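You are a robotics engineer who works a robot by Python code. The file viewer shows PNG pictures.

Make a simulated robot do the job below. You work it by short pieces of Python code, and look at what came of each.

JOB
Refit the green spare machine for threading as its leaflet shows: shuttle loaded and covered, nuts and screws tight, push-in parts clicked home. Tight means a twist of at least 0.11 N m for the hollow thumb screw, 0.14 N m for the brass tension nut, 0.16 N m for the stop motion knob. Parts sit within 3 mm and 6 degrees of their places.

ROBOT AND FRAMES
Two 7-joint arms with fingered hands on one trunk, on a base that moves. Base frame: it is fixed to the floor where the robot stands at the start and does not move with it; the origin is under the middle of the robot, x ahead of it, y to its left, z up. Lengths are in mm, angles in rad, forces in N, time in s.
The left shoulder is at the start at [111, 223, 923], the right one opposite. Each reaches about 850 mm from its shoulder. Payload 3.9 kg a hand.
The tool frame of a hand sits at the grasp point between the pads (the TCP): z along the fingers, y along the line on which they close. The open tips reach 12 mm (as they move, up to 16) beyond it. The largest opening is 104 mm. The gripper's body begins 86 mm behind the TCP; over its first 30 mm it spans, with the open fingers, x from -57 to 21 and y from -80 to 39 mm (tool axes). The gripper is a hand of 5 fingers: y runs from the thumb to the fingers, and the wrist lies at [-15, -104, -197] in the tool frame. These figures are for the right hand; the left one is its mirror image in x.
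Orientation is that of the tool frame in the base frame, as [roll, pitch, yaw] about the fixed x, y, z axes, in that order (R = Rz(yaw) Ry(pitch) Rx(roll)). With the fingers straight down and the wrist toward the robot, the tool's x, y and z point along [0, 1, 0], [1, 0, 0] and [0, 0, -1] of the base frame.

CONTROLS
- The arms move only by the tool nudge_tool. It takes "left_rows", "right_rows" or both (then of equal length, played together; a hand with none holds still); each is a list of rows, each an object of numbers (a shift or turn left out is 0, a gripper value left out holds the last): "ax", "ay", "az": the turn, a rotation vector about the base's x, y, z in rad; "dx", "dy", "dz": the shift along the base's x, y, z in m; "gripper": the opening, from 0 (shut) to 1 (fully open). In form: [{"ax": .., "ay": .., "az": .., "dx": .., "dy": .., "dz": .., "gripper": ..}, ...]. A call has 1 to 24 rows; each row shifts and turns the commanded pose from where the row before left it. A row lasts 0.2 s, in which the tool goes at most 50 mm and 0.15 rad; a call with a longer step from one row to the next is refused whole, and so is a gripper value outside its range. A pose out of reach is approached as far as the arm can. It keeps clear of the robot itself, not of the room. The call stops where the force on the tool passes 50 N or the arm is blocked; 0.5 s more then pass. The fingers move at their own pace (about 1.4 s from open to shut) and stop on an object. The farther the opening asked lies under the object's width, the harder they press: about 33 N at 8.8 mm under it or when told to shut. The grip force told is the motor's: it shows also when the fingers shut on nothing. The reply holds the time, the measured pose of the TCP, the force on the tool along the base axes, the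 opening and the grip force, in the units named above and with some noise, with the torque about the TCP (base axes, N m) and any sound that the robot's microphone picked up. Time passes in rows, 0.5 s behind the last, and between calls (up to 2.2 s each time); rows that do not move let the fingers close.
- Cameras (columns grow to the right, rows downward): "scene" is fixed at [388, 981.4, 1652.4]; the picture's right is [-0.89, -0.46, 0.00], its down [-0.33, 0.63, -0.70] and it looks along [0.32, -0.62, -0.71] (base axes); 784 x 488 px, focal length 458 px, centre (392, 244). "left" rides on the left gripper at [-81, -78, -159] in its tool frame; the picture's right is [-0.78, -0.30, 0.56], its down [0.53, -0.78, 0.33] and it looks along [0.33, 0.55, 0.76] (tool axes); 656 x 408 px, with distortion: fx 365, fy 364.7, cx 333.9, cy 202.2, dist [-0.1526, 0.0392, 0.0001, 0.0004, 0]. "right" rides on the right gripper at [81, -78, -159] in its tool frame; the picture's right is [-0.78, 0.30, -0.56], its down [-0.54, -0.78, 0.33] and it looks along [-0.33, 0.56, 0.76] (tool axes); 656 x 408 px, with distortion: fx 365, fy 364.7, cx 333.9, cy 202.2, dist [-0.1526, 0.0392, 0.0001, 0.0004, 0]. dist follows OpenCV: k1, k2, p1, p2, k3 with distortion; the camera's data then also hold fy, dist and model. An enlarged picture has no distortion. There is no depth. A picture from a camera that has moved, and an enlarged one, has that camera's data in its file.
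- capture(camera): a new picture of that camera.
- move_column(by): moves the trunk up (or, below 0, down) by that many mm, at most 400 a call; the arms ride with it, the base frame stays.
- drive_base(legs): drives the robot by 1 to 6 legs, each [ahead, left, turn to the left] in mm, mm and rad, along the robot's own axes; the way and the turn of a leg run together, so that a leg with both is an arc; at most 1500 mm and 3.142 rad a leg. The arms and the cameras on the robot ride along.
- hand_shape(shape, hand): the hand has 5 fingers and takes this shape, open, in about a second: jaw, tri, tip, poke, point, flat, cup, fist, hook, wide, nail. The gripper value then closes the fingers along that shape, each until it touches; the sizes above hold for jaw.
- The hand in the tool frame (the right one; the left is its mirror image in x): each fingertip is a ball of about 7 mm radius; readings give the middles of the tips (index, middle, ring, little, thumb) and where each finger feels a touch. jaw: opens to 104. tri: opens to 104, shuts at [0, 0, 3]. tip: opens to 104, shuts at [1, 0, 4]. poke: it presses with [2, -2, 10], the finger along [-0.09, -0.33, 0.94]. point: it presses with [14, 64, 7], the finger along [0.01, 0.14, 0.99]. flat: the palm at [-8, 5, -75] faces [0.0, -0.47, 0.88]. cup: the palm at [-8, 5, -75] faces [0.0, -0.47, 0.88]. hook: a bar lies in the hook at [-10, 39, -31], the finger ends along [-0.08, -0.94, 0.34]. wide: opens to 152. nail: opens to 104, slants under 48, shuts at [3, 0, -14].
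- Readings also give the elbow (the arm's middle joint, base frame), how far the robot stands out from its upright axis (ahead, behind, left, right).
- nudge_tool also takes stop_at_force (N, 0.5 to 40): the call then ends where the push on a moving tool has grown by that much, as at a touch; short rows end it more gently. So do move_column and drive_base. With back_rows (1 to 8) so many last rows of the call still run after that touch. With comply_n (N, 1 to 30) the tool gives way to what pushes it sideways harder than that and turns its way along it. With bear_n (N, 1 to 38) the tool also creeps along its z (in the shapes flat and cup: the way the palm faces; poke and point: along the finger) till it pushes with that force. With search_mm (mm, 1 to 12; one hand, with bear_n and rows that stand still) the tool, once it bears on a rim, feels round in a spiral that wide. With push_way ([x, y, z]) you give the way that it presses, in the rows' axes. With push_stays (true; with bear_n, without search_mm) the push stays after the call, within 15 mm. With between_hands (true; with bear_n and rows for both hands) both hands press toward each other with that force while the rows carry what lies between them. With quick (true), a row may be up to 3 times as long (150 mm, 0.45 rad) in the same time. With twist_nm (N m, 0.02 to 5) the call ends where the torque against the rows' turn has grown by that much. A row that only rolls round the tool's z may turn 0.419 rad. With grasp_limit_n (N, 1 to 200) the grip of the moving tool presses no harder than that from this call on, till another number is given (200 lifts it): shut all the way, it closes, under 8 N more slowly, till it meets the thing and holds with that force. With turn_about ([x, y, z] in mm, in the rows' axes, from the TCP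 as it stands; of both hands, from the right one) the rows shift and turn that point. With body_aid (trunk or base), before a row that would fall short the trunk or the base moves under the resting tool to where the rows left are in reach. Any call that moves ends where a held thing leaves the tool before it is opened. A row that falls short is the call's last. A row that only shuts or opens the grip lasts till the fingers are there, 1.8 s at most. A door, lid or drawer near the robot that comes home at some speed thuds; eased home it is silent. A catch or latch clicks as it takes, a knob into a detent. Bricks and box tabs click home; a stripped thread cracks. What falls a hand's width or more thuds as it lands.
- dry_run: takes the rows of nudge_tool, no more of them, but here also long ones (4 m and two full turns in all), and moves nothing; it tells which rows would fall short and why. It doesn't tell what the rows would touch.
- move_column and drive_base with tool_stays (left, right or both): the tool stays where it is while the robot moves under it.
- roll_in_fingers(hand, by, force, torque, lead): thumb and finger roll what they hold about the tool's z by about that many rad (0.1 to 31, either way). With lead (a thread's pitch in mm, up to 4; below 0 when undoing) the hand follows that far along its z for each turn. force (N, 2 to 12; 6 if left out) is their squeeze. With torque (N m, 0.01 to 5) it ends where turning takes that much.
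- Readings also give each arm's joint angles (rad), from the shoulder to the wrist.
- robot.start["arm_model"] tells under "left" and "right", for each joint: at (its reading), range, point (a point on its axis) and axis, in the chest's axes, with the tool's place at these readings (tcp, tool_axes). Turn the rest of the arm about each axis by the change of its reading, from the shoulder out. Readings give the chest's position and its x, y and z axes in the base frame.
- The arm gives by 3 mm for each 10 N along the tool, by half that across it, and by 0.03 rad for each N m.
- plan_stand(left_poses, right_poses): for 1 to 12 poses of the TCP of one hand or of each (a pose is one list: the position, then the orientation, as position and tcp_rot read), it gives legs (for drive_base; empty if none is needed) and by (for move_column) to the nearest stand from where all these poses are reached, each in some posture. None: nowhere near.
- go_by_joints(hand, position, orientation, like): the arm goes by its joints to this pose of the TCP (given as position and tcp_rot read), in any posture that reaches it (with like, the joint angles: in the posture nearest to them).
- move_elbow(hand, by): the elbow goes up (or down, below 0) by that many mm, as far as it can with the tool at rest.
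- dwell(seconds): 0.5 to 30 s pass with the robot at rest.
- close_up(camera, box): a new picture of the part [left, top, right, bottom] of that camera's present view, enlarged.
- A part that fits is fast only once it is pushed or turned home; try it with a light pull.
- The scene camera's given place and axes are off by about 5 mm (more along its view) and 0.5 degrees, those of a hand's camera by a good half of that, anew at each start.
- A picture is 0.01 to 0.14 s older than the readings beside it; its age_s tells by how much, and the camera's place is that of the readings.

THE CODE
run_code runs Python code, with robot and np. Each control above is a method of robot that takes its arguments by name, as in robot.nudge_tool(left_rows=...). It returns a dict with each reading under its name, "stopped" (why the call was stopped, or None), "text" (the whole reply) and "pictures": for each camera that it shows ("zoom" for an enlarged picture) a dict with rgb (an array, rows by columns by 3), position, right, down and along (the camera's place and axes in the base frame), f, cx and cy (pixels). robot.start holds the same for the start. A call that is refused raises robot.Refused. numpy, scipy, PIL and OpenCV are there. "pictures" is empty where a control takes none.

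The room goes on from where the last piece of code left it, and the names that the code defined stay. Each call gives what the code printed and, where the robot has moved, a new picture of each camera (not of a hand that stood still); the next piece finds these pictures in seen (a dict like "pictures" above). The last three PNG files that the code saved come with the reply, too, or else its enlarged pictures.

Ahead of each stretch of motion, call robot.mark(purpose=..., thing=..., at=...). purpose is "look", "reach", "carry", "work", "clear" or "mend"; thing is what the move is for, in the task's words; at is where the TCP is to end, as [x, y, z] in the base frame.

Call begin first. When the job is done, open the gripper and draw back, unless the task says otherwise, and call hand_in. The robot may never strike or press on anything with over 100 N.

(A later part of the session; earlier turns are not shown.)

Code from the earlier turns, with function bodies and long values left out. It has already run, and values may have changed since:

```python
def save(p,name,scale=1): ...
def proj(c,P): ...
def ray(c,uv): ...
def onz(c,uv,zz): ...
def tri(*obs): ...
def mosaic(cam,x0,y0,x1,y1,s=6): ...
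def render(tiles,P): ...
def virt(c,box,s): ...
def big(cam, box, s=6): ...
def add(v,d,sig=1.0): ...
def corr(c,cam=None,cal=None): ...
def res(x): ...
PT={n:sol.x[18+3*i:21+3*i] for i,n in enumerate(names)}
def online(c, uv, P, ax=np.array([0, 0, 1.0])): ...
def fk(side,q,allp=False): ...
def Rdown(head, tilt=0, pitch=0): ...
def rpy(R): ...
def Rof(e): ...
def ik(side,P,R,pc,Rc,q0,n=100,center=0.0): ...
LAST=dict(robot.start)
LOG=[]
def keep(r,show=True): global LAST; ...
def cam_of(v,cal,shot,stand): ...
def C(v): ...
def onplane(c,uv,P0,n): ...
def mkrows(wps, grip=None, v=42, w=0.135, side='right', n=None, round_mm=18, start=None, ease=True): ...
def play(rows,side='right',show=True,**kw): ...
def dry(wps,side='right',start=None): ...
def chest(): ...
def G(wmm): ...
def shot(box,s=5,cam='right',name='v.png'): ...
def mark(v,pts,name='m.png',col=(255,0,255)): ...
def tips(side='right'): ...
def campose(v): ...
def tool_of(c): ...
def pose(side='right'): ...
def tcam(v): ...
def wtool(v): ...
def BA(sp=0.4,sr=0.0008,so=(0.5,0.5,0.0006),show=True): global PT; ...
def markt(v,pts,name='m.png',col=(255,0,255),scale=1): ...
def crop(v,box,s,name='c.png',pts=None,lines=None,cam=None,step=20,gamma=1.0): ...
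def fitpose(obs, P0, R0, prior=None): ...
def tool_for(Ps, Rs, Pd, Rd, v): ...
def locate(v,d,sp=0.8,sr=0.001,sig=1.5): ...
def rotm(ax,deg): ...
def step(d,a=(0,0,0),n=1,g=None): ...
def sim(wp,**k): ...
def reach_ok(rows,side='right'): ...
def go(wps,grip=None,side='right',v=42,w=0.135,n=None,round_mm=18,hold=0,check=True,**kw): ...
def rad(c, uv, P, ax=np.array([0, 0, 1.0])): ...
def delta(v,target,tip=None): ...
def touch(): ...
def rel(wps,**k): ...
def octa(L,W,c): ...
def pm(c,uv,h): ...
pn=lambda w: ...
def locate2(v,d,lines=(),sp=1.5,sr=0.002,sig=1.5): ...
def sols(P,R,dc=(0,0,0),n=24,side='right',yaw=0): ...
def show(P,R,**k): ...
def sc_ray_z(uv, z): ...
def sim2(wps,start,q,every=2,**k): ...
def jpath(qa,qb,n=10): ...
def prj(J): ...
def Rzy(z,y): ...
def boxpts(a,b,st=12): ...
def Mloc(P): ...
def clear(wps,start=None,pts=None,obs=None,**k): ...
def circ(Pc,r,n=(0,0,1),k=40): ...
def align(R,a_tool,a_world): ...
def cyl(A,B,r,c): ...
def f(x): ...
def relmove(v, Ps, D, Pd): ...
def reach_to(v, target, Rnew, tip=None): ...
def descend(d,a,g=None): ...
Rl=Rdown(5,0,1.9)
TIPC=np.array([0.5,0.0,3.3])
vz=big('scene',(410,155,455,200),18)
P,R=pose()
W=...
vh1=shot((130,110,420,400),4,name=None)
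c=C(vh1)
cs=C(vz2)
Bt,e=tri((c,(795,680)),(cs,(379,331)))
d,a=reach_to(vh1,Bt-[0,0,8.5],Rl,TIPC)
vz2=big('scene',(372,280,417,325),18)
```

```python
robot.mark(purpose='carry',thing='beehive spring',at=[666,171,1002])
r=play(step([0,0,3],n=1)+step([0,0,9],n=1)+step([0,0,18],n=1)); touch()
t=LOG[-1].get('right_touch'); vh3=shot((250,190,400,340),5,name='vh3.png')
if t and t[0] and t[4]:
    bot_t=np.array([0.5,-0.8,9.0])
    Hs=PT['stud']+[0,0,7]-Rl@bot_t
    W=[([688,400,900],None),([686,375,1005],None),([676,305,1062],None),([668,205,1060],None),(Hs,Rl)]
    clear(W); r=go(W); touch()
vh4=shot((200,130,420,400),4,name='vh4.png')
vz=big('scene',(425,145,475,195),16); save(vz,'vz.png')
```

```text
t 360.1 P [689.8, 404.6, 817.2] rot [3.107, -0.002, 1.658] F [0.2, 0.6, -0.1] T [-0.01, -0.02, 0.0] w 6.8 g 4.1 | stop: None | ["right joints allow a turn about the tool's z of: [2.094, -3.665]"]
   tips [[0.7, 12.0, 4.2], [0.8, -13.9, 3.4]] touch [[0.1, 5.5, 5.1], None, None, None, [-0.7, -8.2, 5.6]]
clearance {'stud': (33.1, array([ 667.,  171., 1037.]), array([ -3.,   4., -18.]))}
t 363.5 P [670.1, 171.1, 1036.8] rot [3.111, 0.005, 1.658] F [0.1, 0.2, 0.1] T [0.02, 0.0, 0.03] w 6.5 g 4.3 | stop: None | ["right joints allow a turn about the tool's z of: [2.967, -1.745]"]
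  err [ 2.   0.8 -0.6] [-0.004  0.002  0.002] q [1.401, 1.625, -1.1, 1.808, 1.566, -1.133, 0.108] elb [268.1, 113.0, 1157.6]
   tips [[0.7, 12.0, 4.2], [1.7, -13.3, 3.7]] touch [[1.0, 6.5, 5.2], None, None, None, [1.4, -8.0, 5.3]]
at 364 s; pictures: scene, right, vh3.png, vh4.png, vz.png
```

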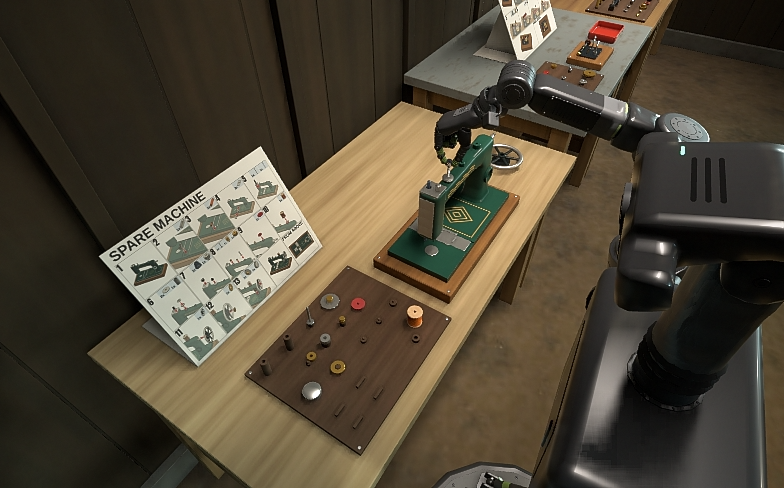

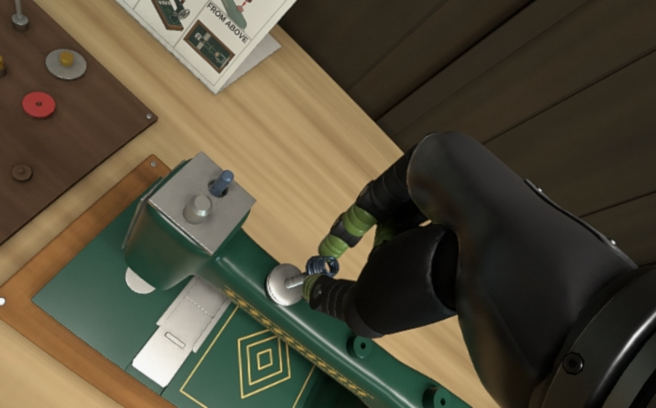

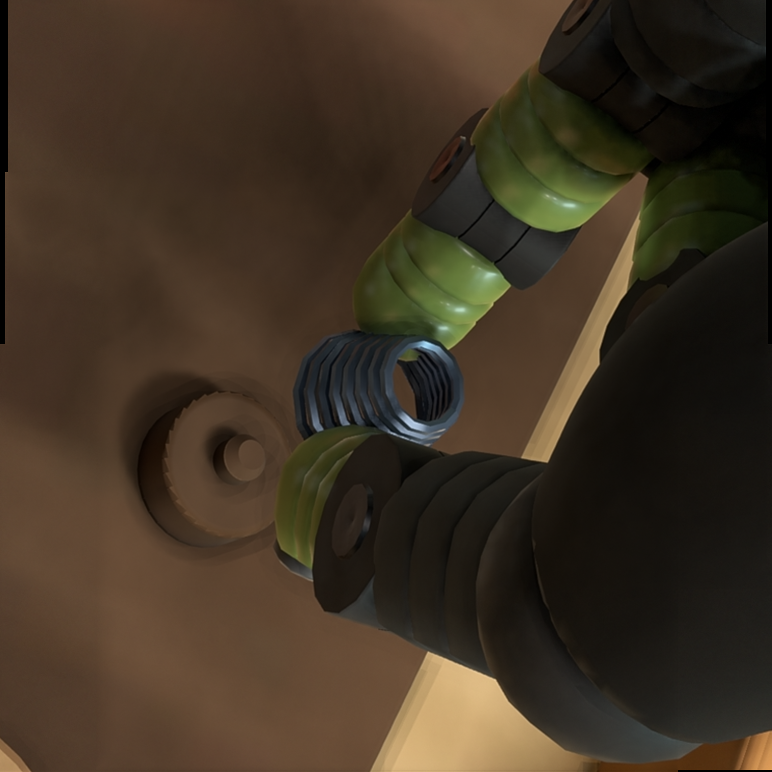

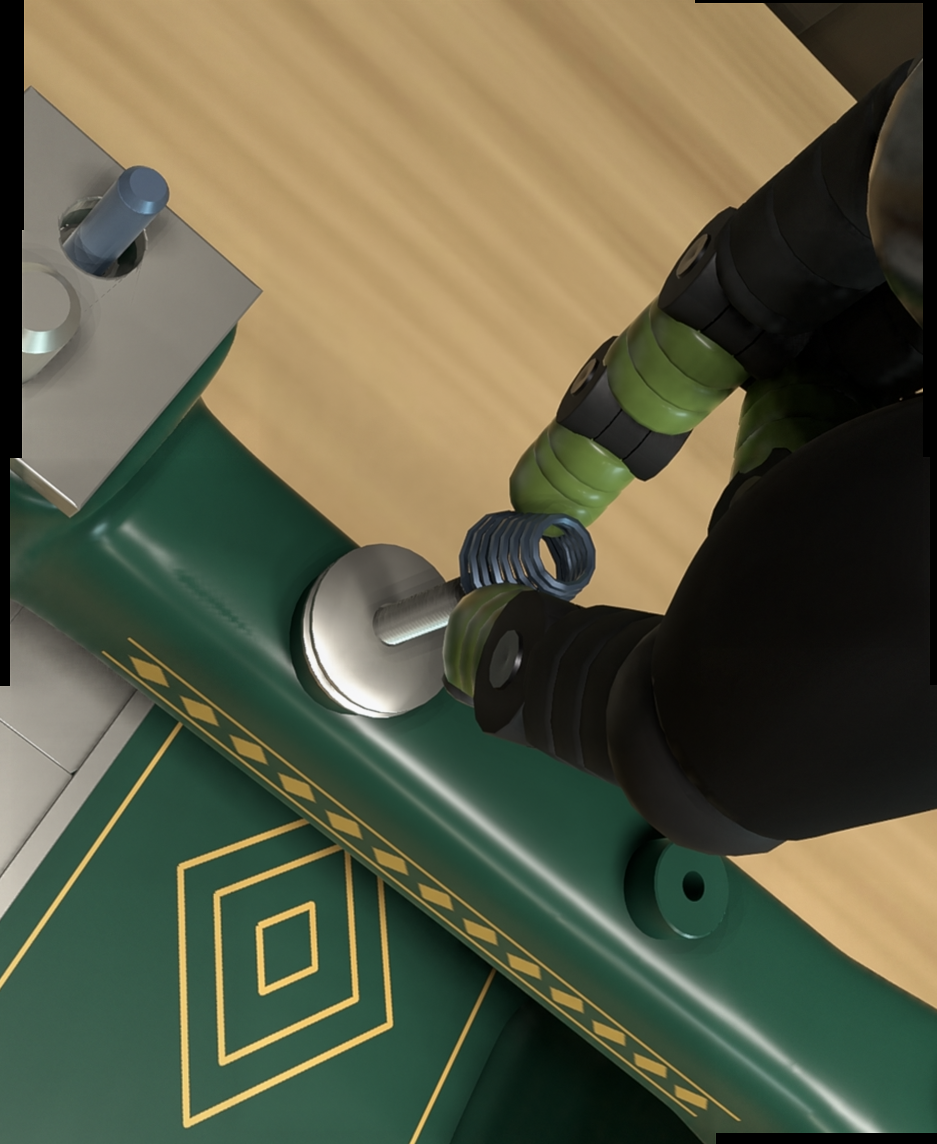

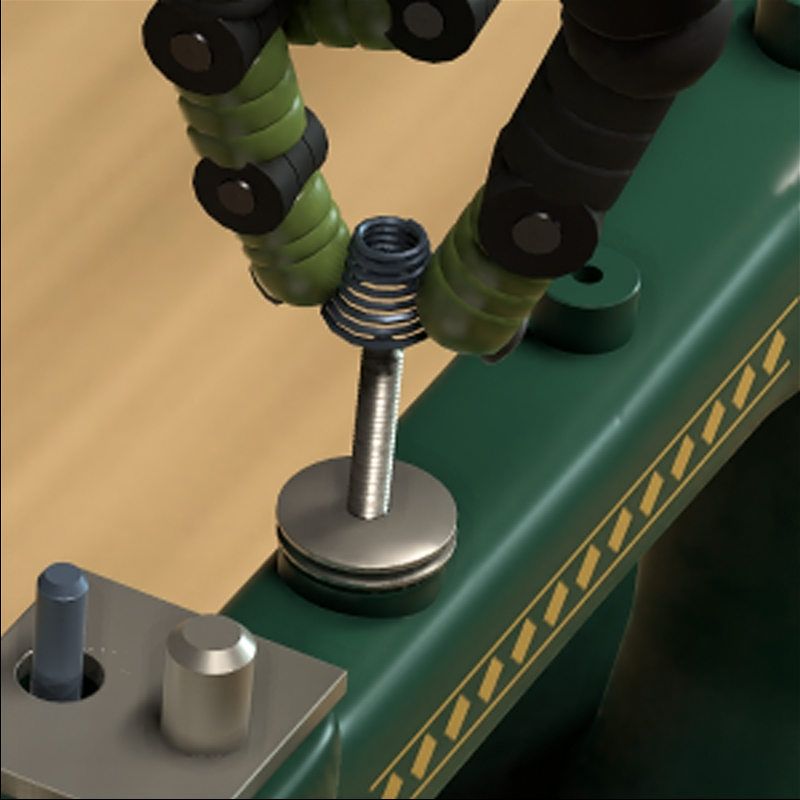

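```python
locate2(vh4,{'hbr':(262,291),'hbl':(30,87),'hfr':(77,510),'df':(187,1125),'dl':(181,866),'b1':(693,885)})
c=C(vh4); cs=C(vz)
T_,e=tri((c,(565,553)),(cs,(388,237))); B_,e2=tri((c,(507,569)),(cs,(380,313))); print(T_,e,B_,e2,tri((c,(693,885)),(cs,(587,274))),tri((c,(392,625)),(cs,(371,507))))
crop(vh4,(360,480,620,680),4,'c1.png',lines=[circ(T_,4.9,T_-B_),circ(B_,8.4,T_-B_)]+cyl(PT['stud'],PT['sfoot'],3,c))
crop(vz,(290,190,470,430),4,'c2.png',lines=[circ(T_,4.9,T_-B_),circ(B_,8.4,T_-B_)]+cyl(PT['stud'],PT['sfoot'],3,cs))
```

```text
shot [ 0.4929  1.1277 -0.7835  0.0002 -0.0003 -0.0005] res px [ 0.7  0.2 -1.7  0.6  0.8 -0.7 -0.1 -0.9 -0.6  0.4  0.7  0.5]
[ 667.1  171.3 1039.3] [0. 0.] [ 666.7  172.7 1027.4] [0. 0.] (array([659.6, 102.2, 990.7]), array([0., 0.])) (array([665.9, 171.3, 992.8]), array([0.3, 0.3]))
at 364 s; pictures: c1.png, c2.png
```

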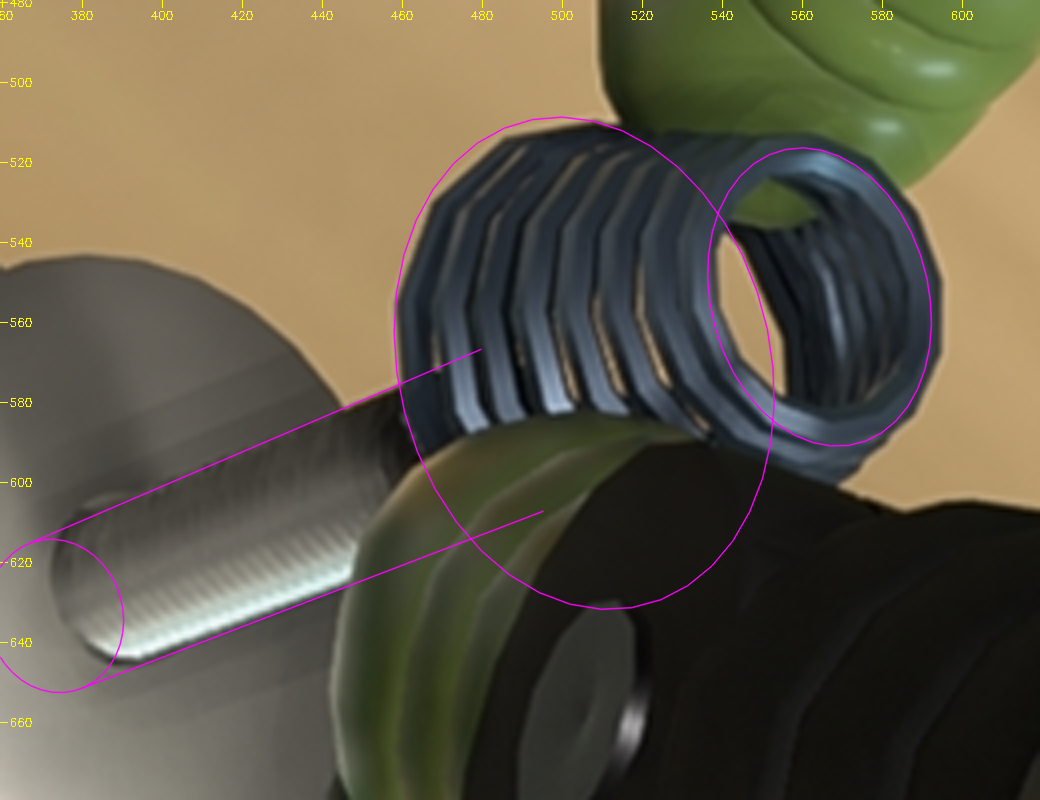

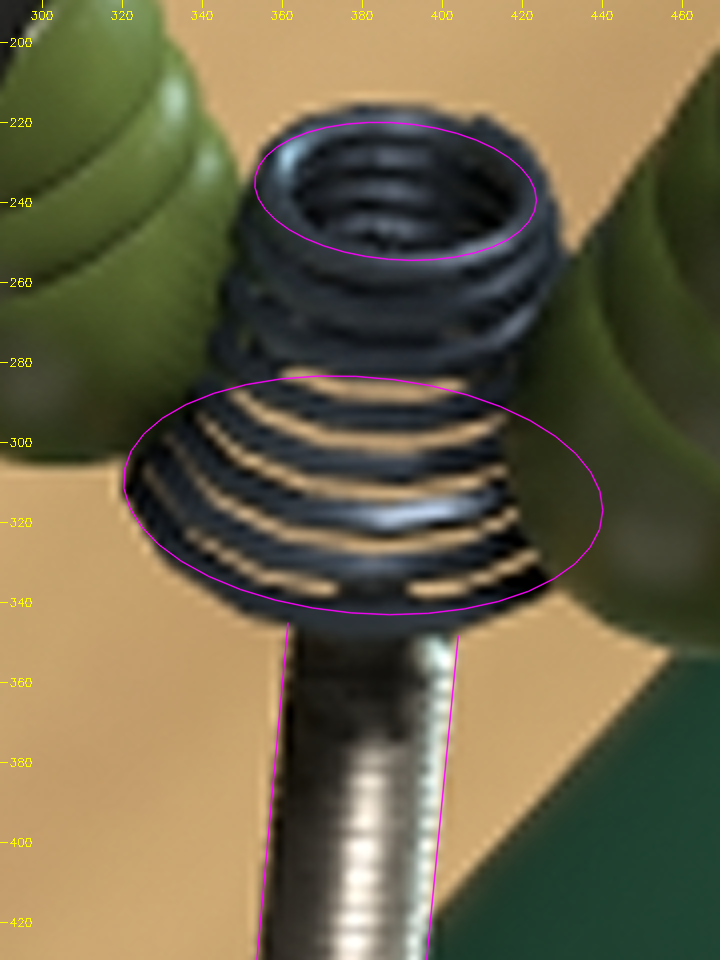

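```python
r=play(step([-0.7,-0.5,-3],n=2)+step([0,0,-12],n=4)+step([0,0,-17],n=4),stop_at_force=1.8); touch()
vh5=shot((230,170,400,340),4,name='vh5.png')
vz=big('scene',(425,145,475,195),16); save(vz,'vz.png')
```

```text
t 366.5 P [666.6, 170.8, 1005.3] rot [3.111, 0.005, 1.658] F [0.4, 1.9, 1.6] T [0.02, -0.01, 0.01] w 7.9 g 4.3 | stop: None | ["right joints allow a turn about the tool's z of: [1.571, -2.793]"]
   tips [[0.7, 12.0, 4.2], [0.7, -13.2, 2.8]] touch [[0.8, 6.3, 5.6], None, None, None, [1.4, -8.4, 4.6]]
at 366 s; pictures: scene, right, vh5.png, vz.png
```

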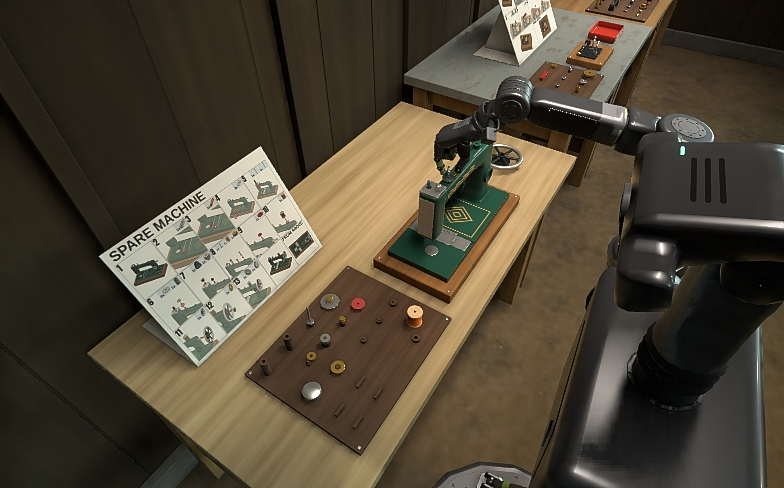

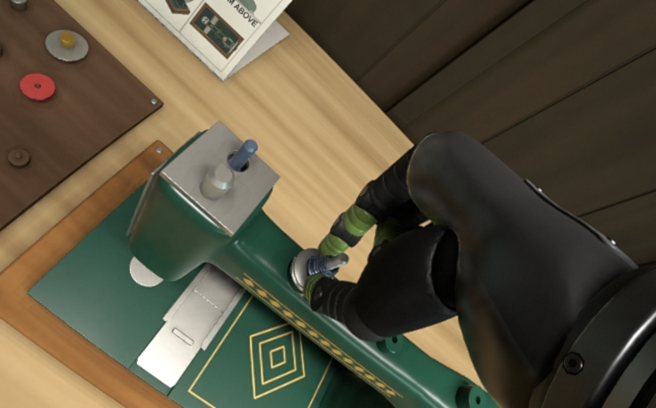

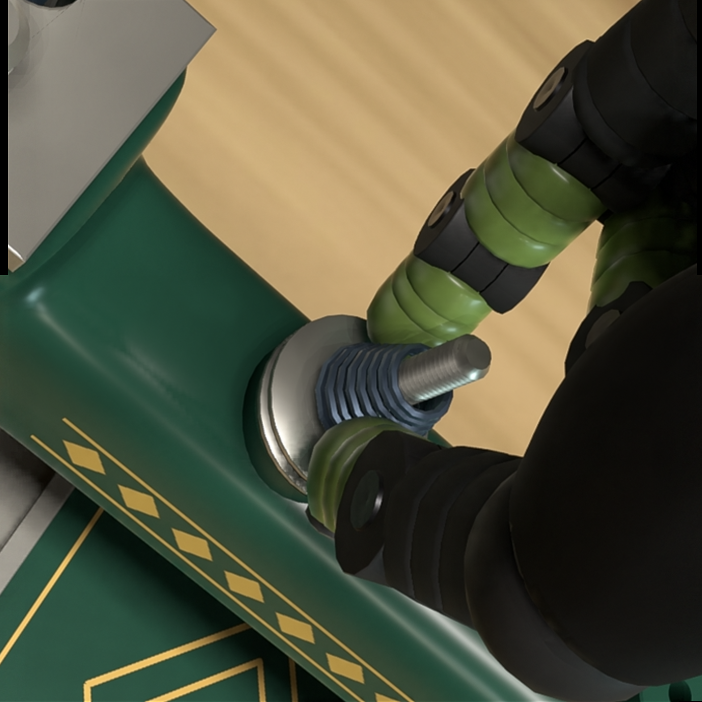

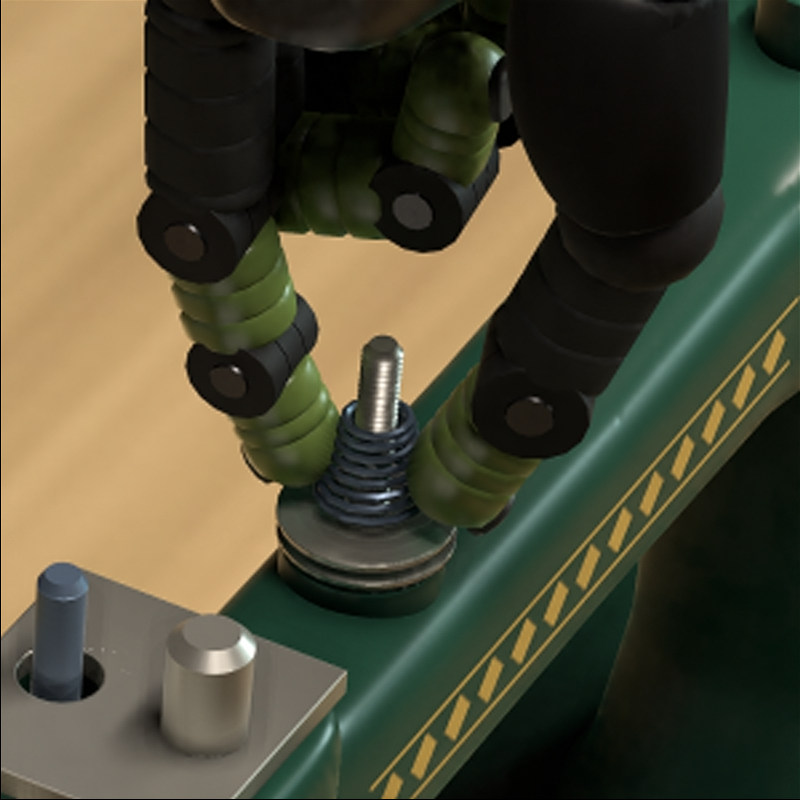

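```python
robot.mark(purpose='clear',thing='beehive spring',at=[667,172,1045])
r=play([{'gripper':G(28)}])
P,R=pose(); R50=Rdown(50,0,1.9)
robot.mark(purpose='reach',thing='hollow thumb screw',at=PT['scr'].round().tolist())
W=[(P+[0,0,36],None),([670,215,1062],None),([690,335,1054],Rdown(22,0,1.9)),([750,520,930],R50),(PT['scr']+[-2,-4,62],None),(PT['scr']+[0,0,27],None)]
clear(W[1:],start=(W[0][0],R))
r=go(W,grip=[(0.3,G(35))]); touch()
vi1=shot((130,110,420,400),4,name=None); mark(vi1,{k:PT[k] for k in ['nut','guide','scr','wash','peg','h1','h2','tbl']},'m.png')
vz=big('scene',(425,145,475,195),16); save(vz,'vz.png')
vz2=big('scene',(300,320,345,365),18); save(vz2,'vz2.png')
```

```text
t 368.2 P [667.7, 169.1, 1005.5] rot [3.111, 0.005, 1.658] F [-0.4, -1.0, 1.4] T [-0.01, 0.01, 0.0] w 27.5 g 0.1 | stop: None | ["right joints allow a turn about the tool's z of: [1.571, -2.793]"]
clearance {'stud': (38.7, array([ 667.,  174., 1043.]), array([ -3.,   4., -18.]))}
t 371.7 P [771.0, 568.5, 821.4] rot [3.112, 0.005, 2.442] F [-0.1, 0.4, 0.1] T [-0.03, -0.02, 0.01] w 32.5 g 0.1 | stop: None | ["right joints allow a turn about the tool's z of: [3.142, -2.443]"]
  err [ 1.3 -0.9  0.4] [-0.003  0.    -0.004] q [1.185, 0.681, -1.363, 1.618, 1.19, -0.833, 0.054] elb [510.8, 248.0, 1042.6]
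   tips [[0.4, 23.7, 4.1], [-0.1, -25.6, 2.8]] touch None
nut [691.8 422.9]; guide [ 853.7 1127.6]; scr [768.  686.5]; wash [294.2 500.4]; peg [662.6 342.4]; h1 [1073.8  327.8]; tbl [941.4  33.5];
at 372 s; pictures: scene, right, m.png, vz.png, vz2.png
```

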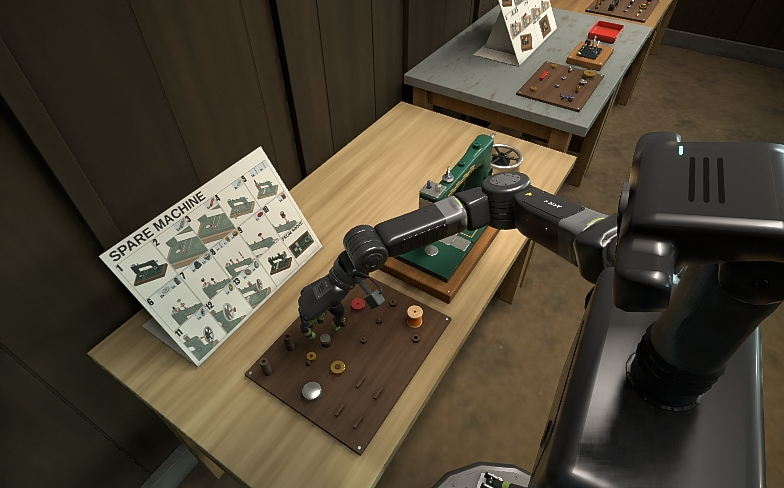

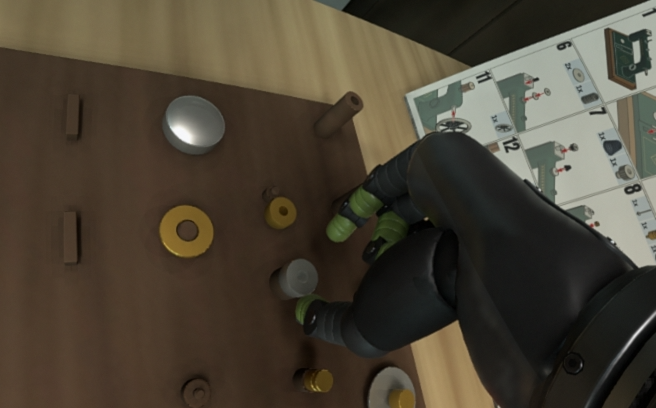

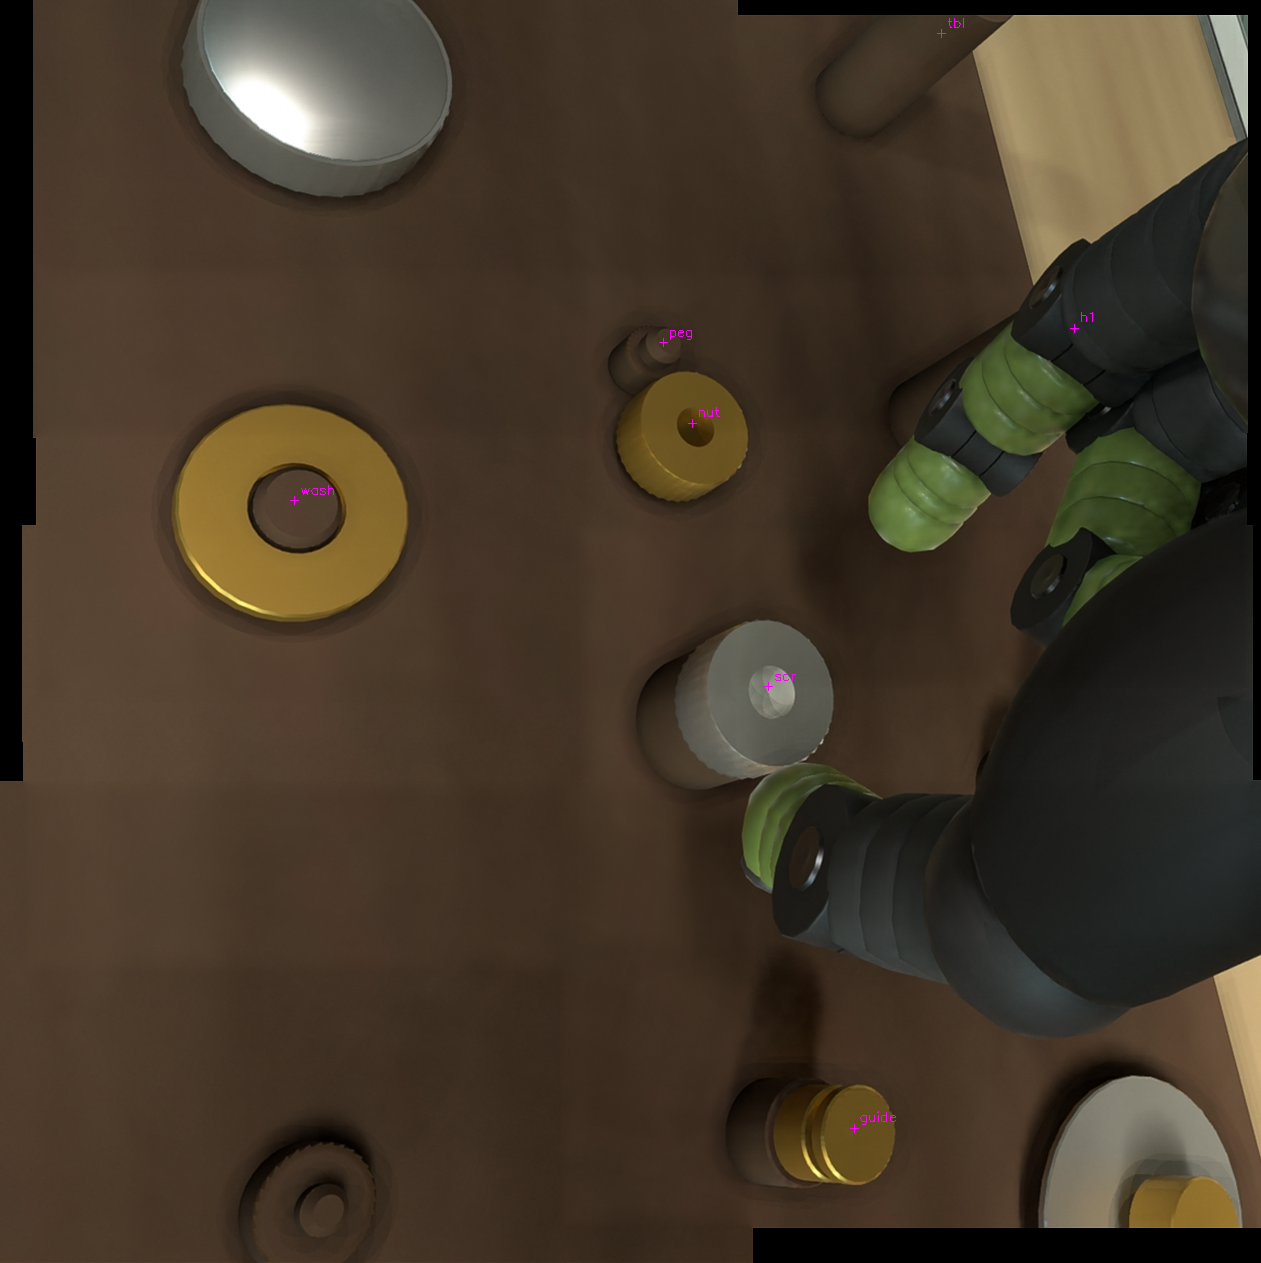

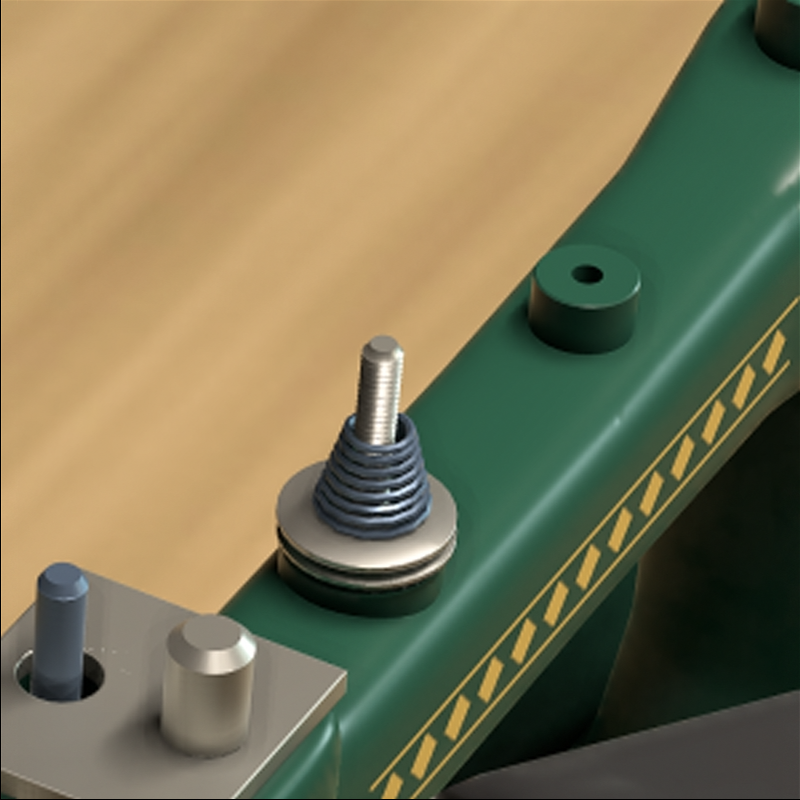

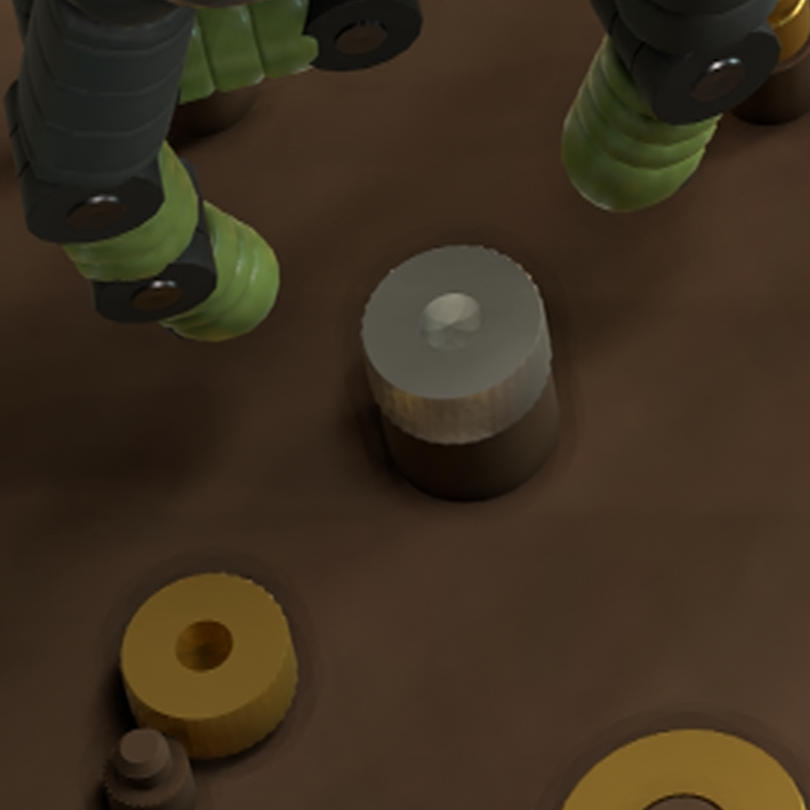

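```python
locate2(vi1,{'scr':(771,692),'nut':(696,427),'wash':(297,508),'guide':(859,1135),'peg':(663,345)},sp=1.2,sr=0.0015)
c=C(vi1); cs=C(vz2)
Bt,e=tri((c,(771,692)),(cs,(452,321))); print(Bt,e,tri((c,(696,427)),(cs,(204,645))))
crop(vi1,(590,340,860,800),2.4,'c1.png',lines=[circ(Bt,10.5),circ(Bt,3.9),circ(Bt-[0,0,10],10.5),circ(PT['nut'],9.5),circ(PT['nut']-[0,0,10],9.5)])
d,a=reach_to(vi1,Bt-[0,0,4.0],R50,TIPC); print(d,a)
r=play(descend(d,a)+[{}]+[{'gripper':0.0}]+[{}]*2,grasp_limit_n=5.5); touch()
t=LOG[-1].get('right_touch')
if t and t[0] and t[4]:
    robot.mark(purpose='carry',thing='hollow thumb screw',at=[684,241,1024])
    F=np.array(LAST['right_wrist_force']); 
    r=play(step([0.3*F[0],0.3*F[1],3],n=1)+step([0,0,10],n=1)+step([0,0,18],n=1)); touch()
vi2=shot((230,170,400,340),5,name='vi2.png'); vz2=big('scene',(298,312,343,357),18); save(vz2,'vz2.png')
```

```text
shot [-0.5577 -0.7292  0.6124 -0.0003  0.0001  0.0011] res px [ 0.6  0.  -1.4  0.3 -0.6 -1.5 -0.7 -0.2  2.2  1.6]
[769.2 568.4 794.1] [0.1 0.1] (array([776.3, 613.3, 782. ]), array([0., 0.]))
[ -1.10214864  -0.18908165 -27.55415977] [ 0.00267707 -0.00066207  0.00547594]
t 374.9 P [769.9, 568.0, 794.8] rot [3.111, 0.004, 2.449] F [1.8, 2.0, 0.1] T [0.0, 0.0, 0.03] w 15.8 g 5.5 | stop: None | ["right joints allow a turn about the tool's z of: [3.316, -1.92]"]
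   tips [[0.9, 14.4, 3.7], [0.3, -17.8, 2.4]] touch [[0.7, 10.3, 3.5], None, None, None, [-1.0, -12.3, 3.5]]
t 375.9 P [768.7, 567.4, 824.3] rot [3.113, 0.002, 2.447] F [0.1, -0.5, 0.0] T [0.0, 0.0, -0.03] w 16.0 g 5.4 | stop: None | ["right joints allow a turn about the tool's z of: [3.142, -2.618]"]
   tips [[0.9, 14.4, 3.7], [0.3, -17.8, 2.4]] touch [[0.6, 8.7, 3.9], None, None, None, [-1.2, -11.8, 3.0]]
at 376 s; pictures: scene, right, c1.png, vi2.png, vz2.png
```

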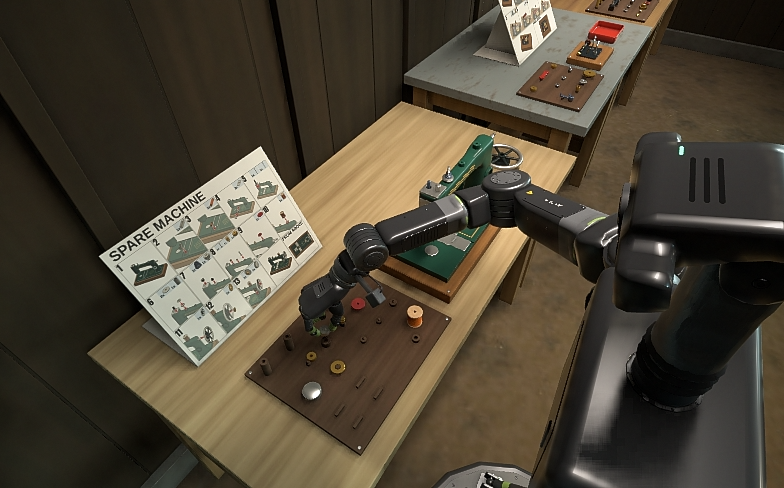

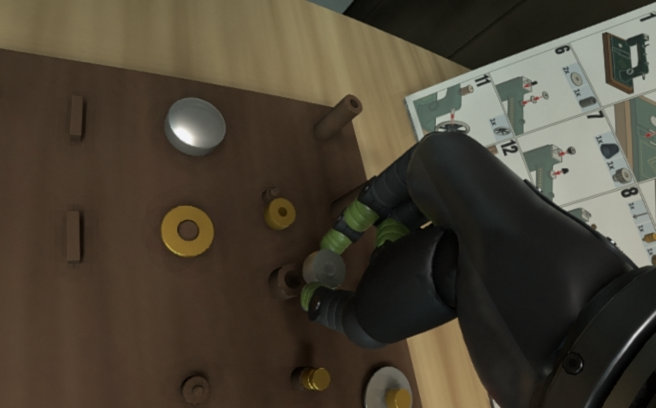

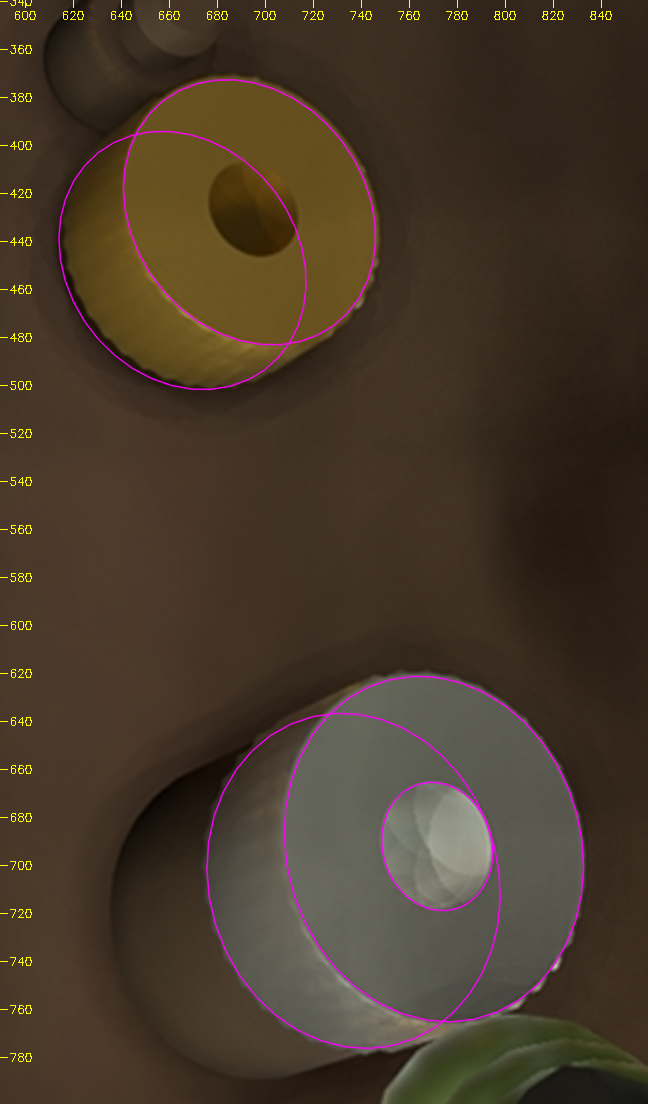

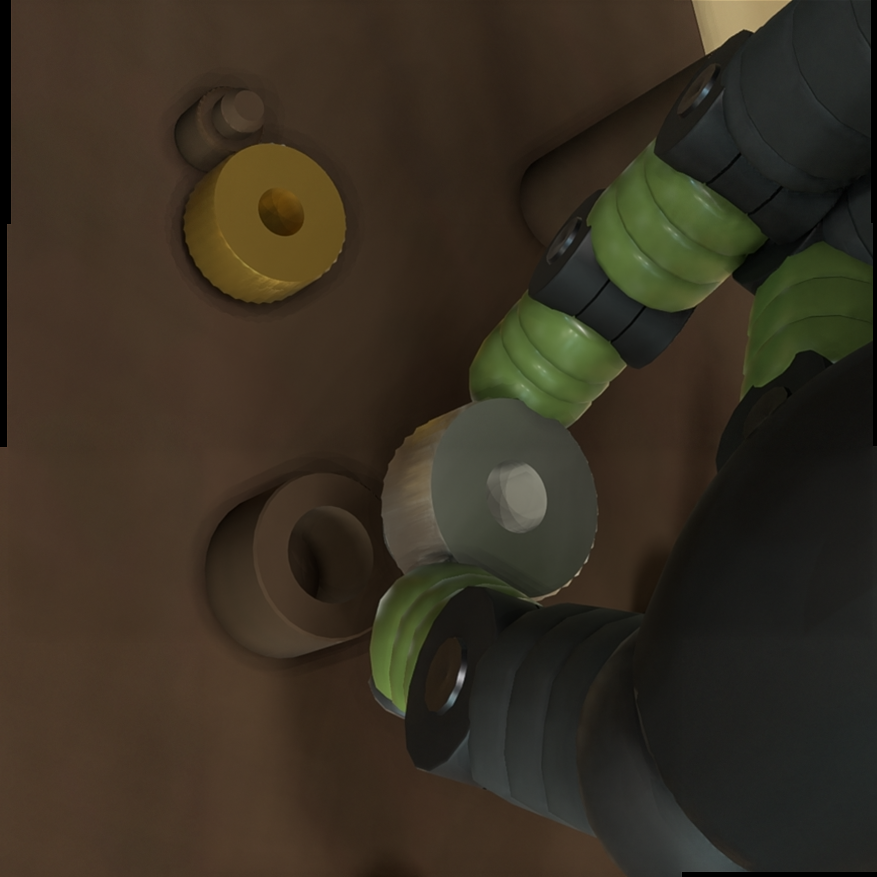

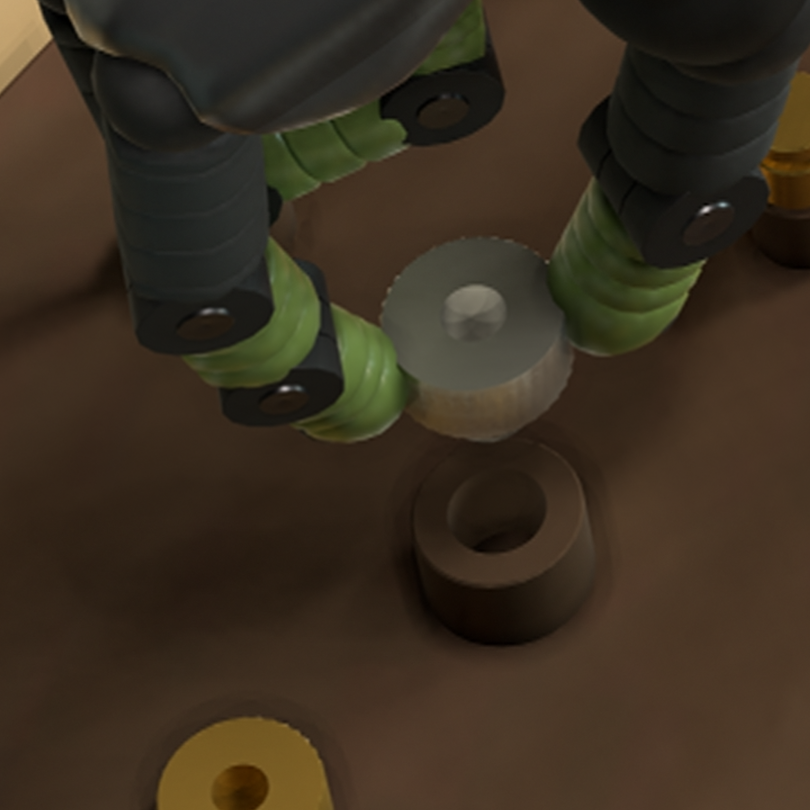

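```python
top_t=onplane(tcam(vi2),(517,497),np.array([0,0,-0.7]),np.array([0,0,1.])); print(top_t)
Hs=PT['pt']+[0,0,6+19]-R50@top_t
W=[([762,545,900],None),([720,420,1020],None),([690,315,1066],None),(Hs+[0,12,10],None),(Hs,R50)]
clear(W)
r=go(W); touch()
vi3=shot((230,170,400,360),5,name='vi3.png')
vz=big('scene',(410,155,455,200),18); save(vz,'vz.png')
```

```text
[ 0.28927953 -1.52244791 -0.7       ]
clearance {}
t 379.0 P [684.5, 241.2, 1046.2] rot [3.101, 0.002, 2.439] F [0.6, 0.6, 0.3] T [-0.05, 0.03, -0.05] w 16.0 g 5.6 | stop: None | ["right joints allow a turn about the tool's z of: [3.665, -2.094]"]
  err [-1.7 -1.5  0.2] [ 0.007 -0.005 -0.003] q [1.381, 1.407, -1.011, 1.593, 1.969, -1.353, -0.681] elb [335.9, 119.0, 1148.4]
   tips [[0.9, 14.4, 3.7], [0.3, -17.8, 2.4]] touch [[0.9, 9.3, 4.9], None, None, None, [-1.0, -11.5, 3.3]]
at 379 s; pictures: scene, right, vi3.png, vz.png
```

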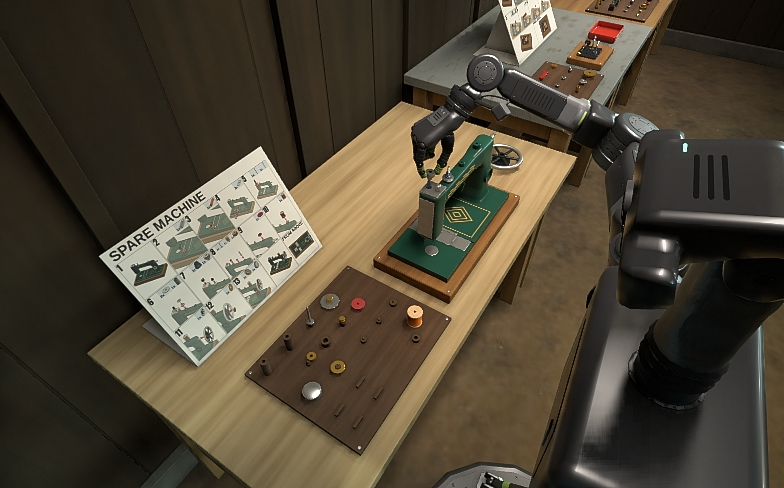

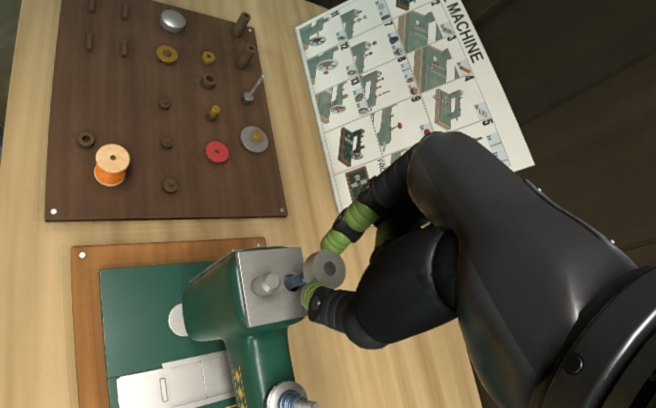

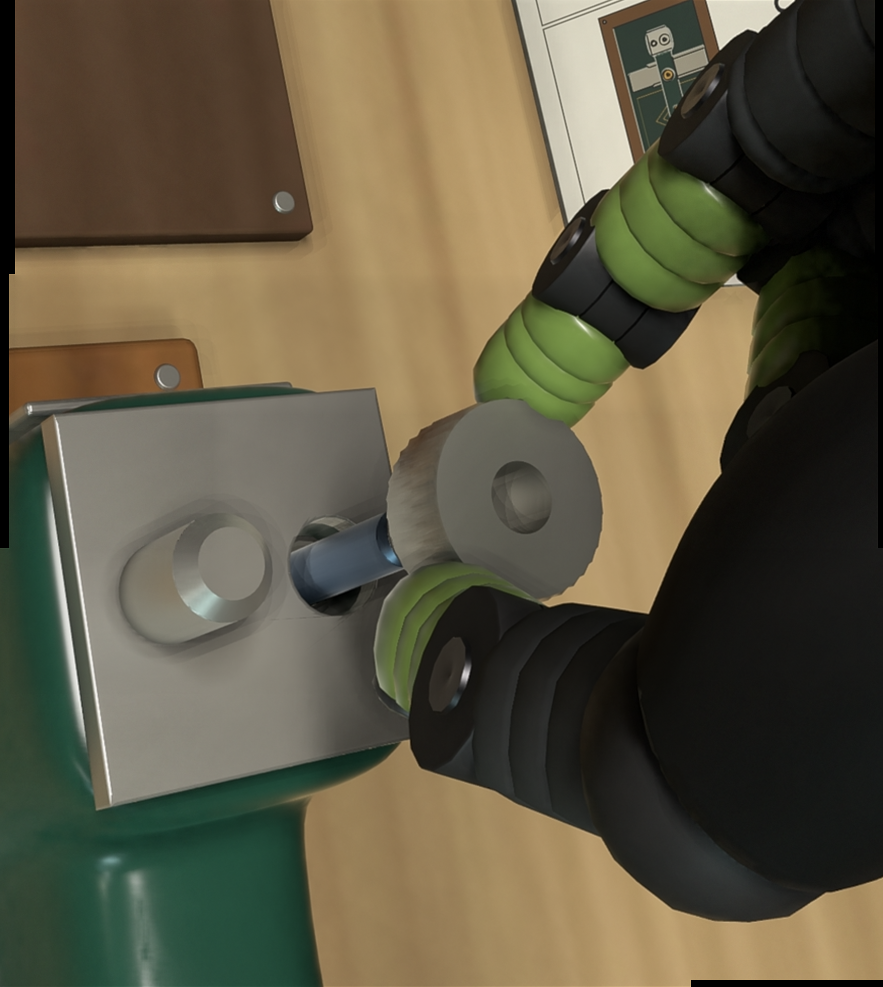

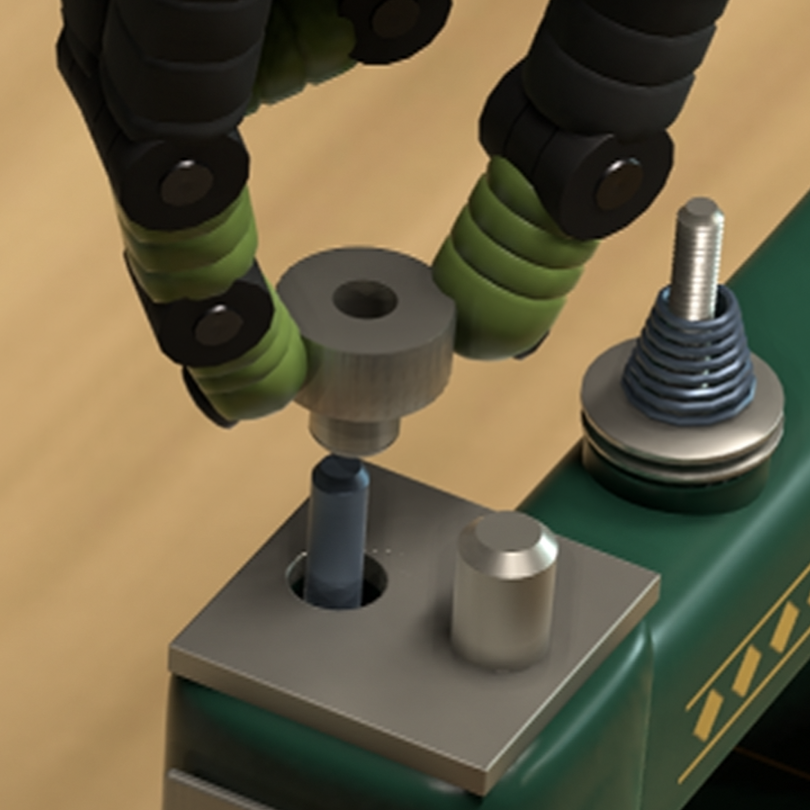

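```python
locate2(vi3,{'nh':(231,563),'hbl':(375,388),'hfr':(111,804),'hfl':(58,416),'tbr':(284,201),'sbl':(168,376)},[('hfr','hbr',[(405,741)])])
c=C(vi3); cs=C(vz)
T_,e=tri((c,(521,497)),(cs,(365,299))); print(T_,e, 'hbig',tri((c,(334,565)),(cs,(337,579))))
print('bar top',online(cs,(341,465),np.array([684.2,240.8,1000])),online(cs,(354,429),T_))
crop(vi3,(270,380,620,630),3,'c1.png',lines=cyl(T_,T_-[0,0,10],10.5,c)+[circ(T_,10.5),circ(T_,3.9),circ([684.2,240.8,1020.8],3.5)]+cyl([684.2,240.8,1020.8],[684.2,240.8,1005],3.5,c))
crop(vz,(250,220,480,620),2.6,'c2.png',lines=cyl(T_,T_-[0,0,10],10.5,cs)+[circ(T_,10.5),circ(T_,3.9),circ(T_-[0,0,19],5.4),circ([684.2,240.8,1020.8],3.5)])
```

```text
shot [-1.1093 -0.3773  0.8764 -0.0005  0.0017 -0.0032] res px [ 2.5 -1.5 -0.7 -1.6  1.2 -0.2 -4.1  3.9  0.9  1.   1.1 -0.1  1.2]
[ 682.6  240.1 1047.4] [0.4 0.4] hbig (array([ 683.7,  241. , 1005.3]), array([0.2, 0.2]))
bar top (array([ 684.2,  240.8, 1022.8]), 0.17) (array([ 682.6,  240.1, 1028.4]), 0.63)
at 379 s; pictures: c1.png, c2.png
```

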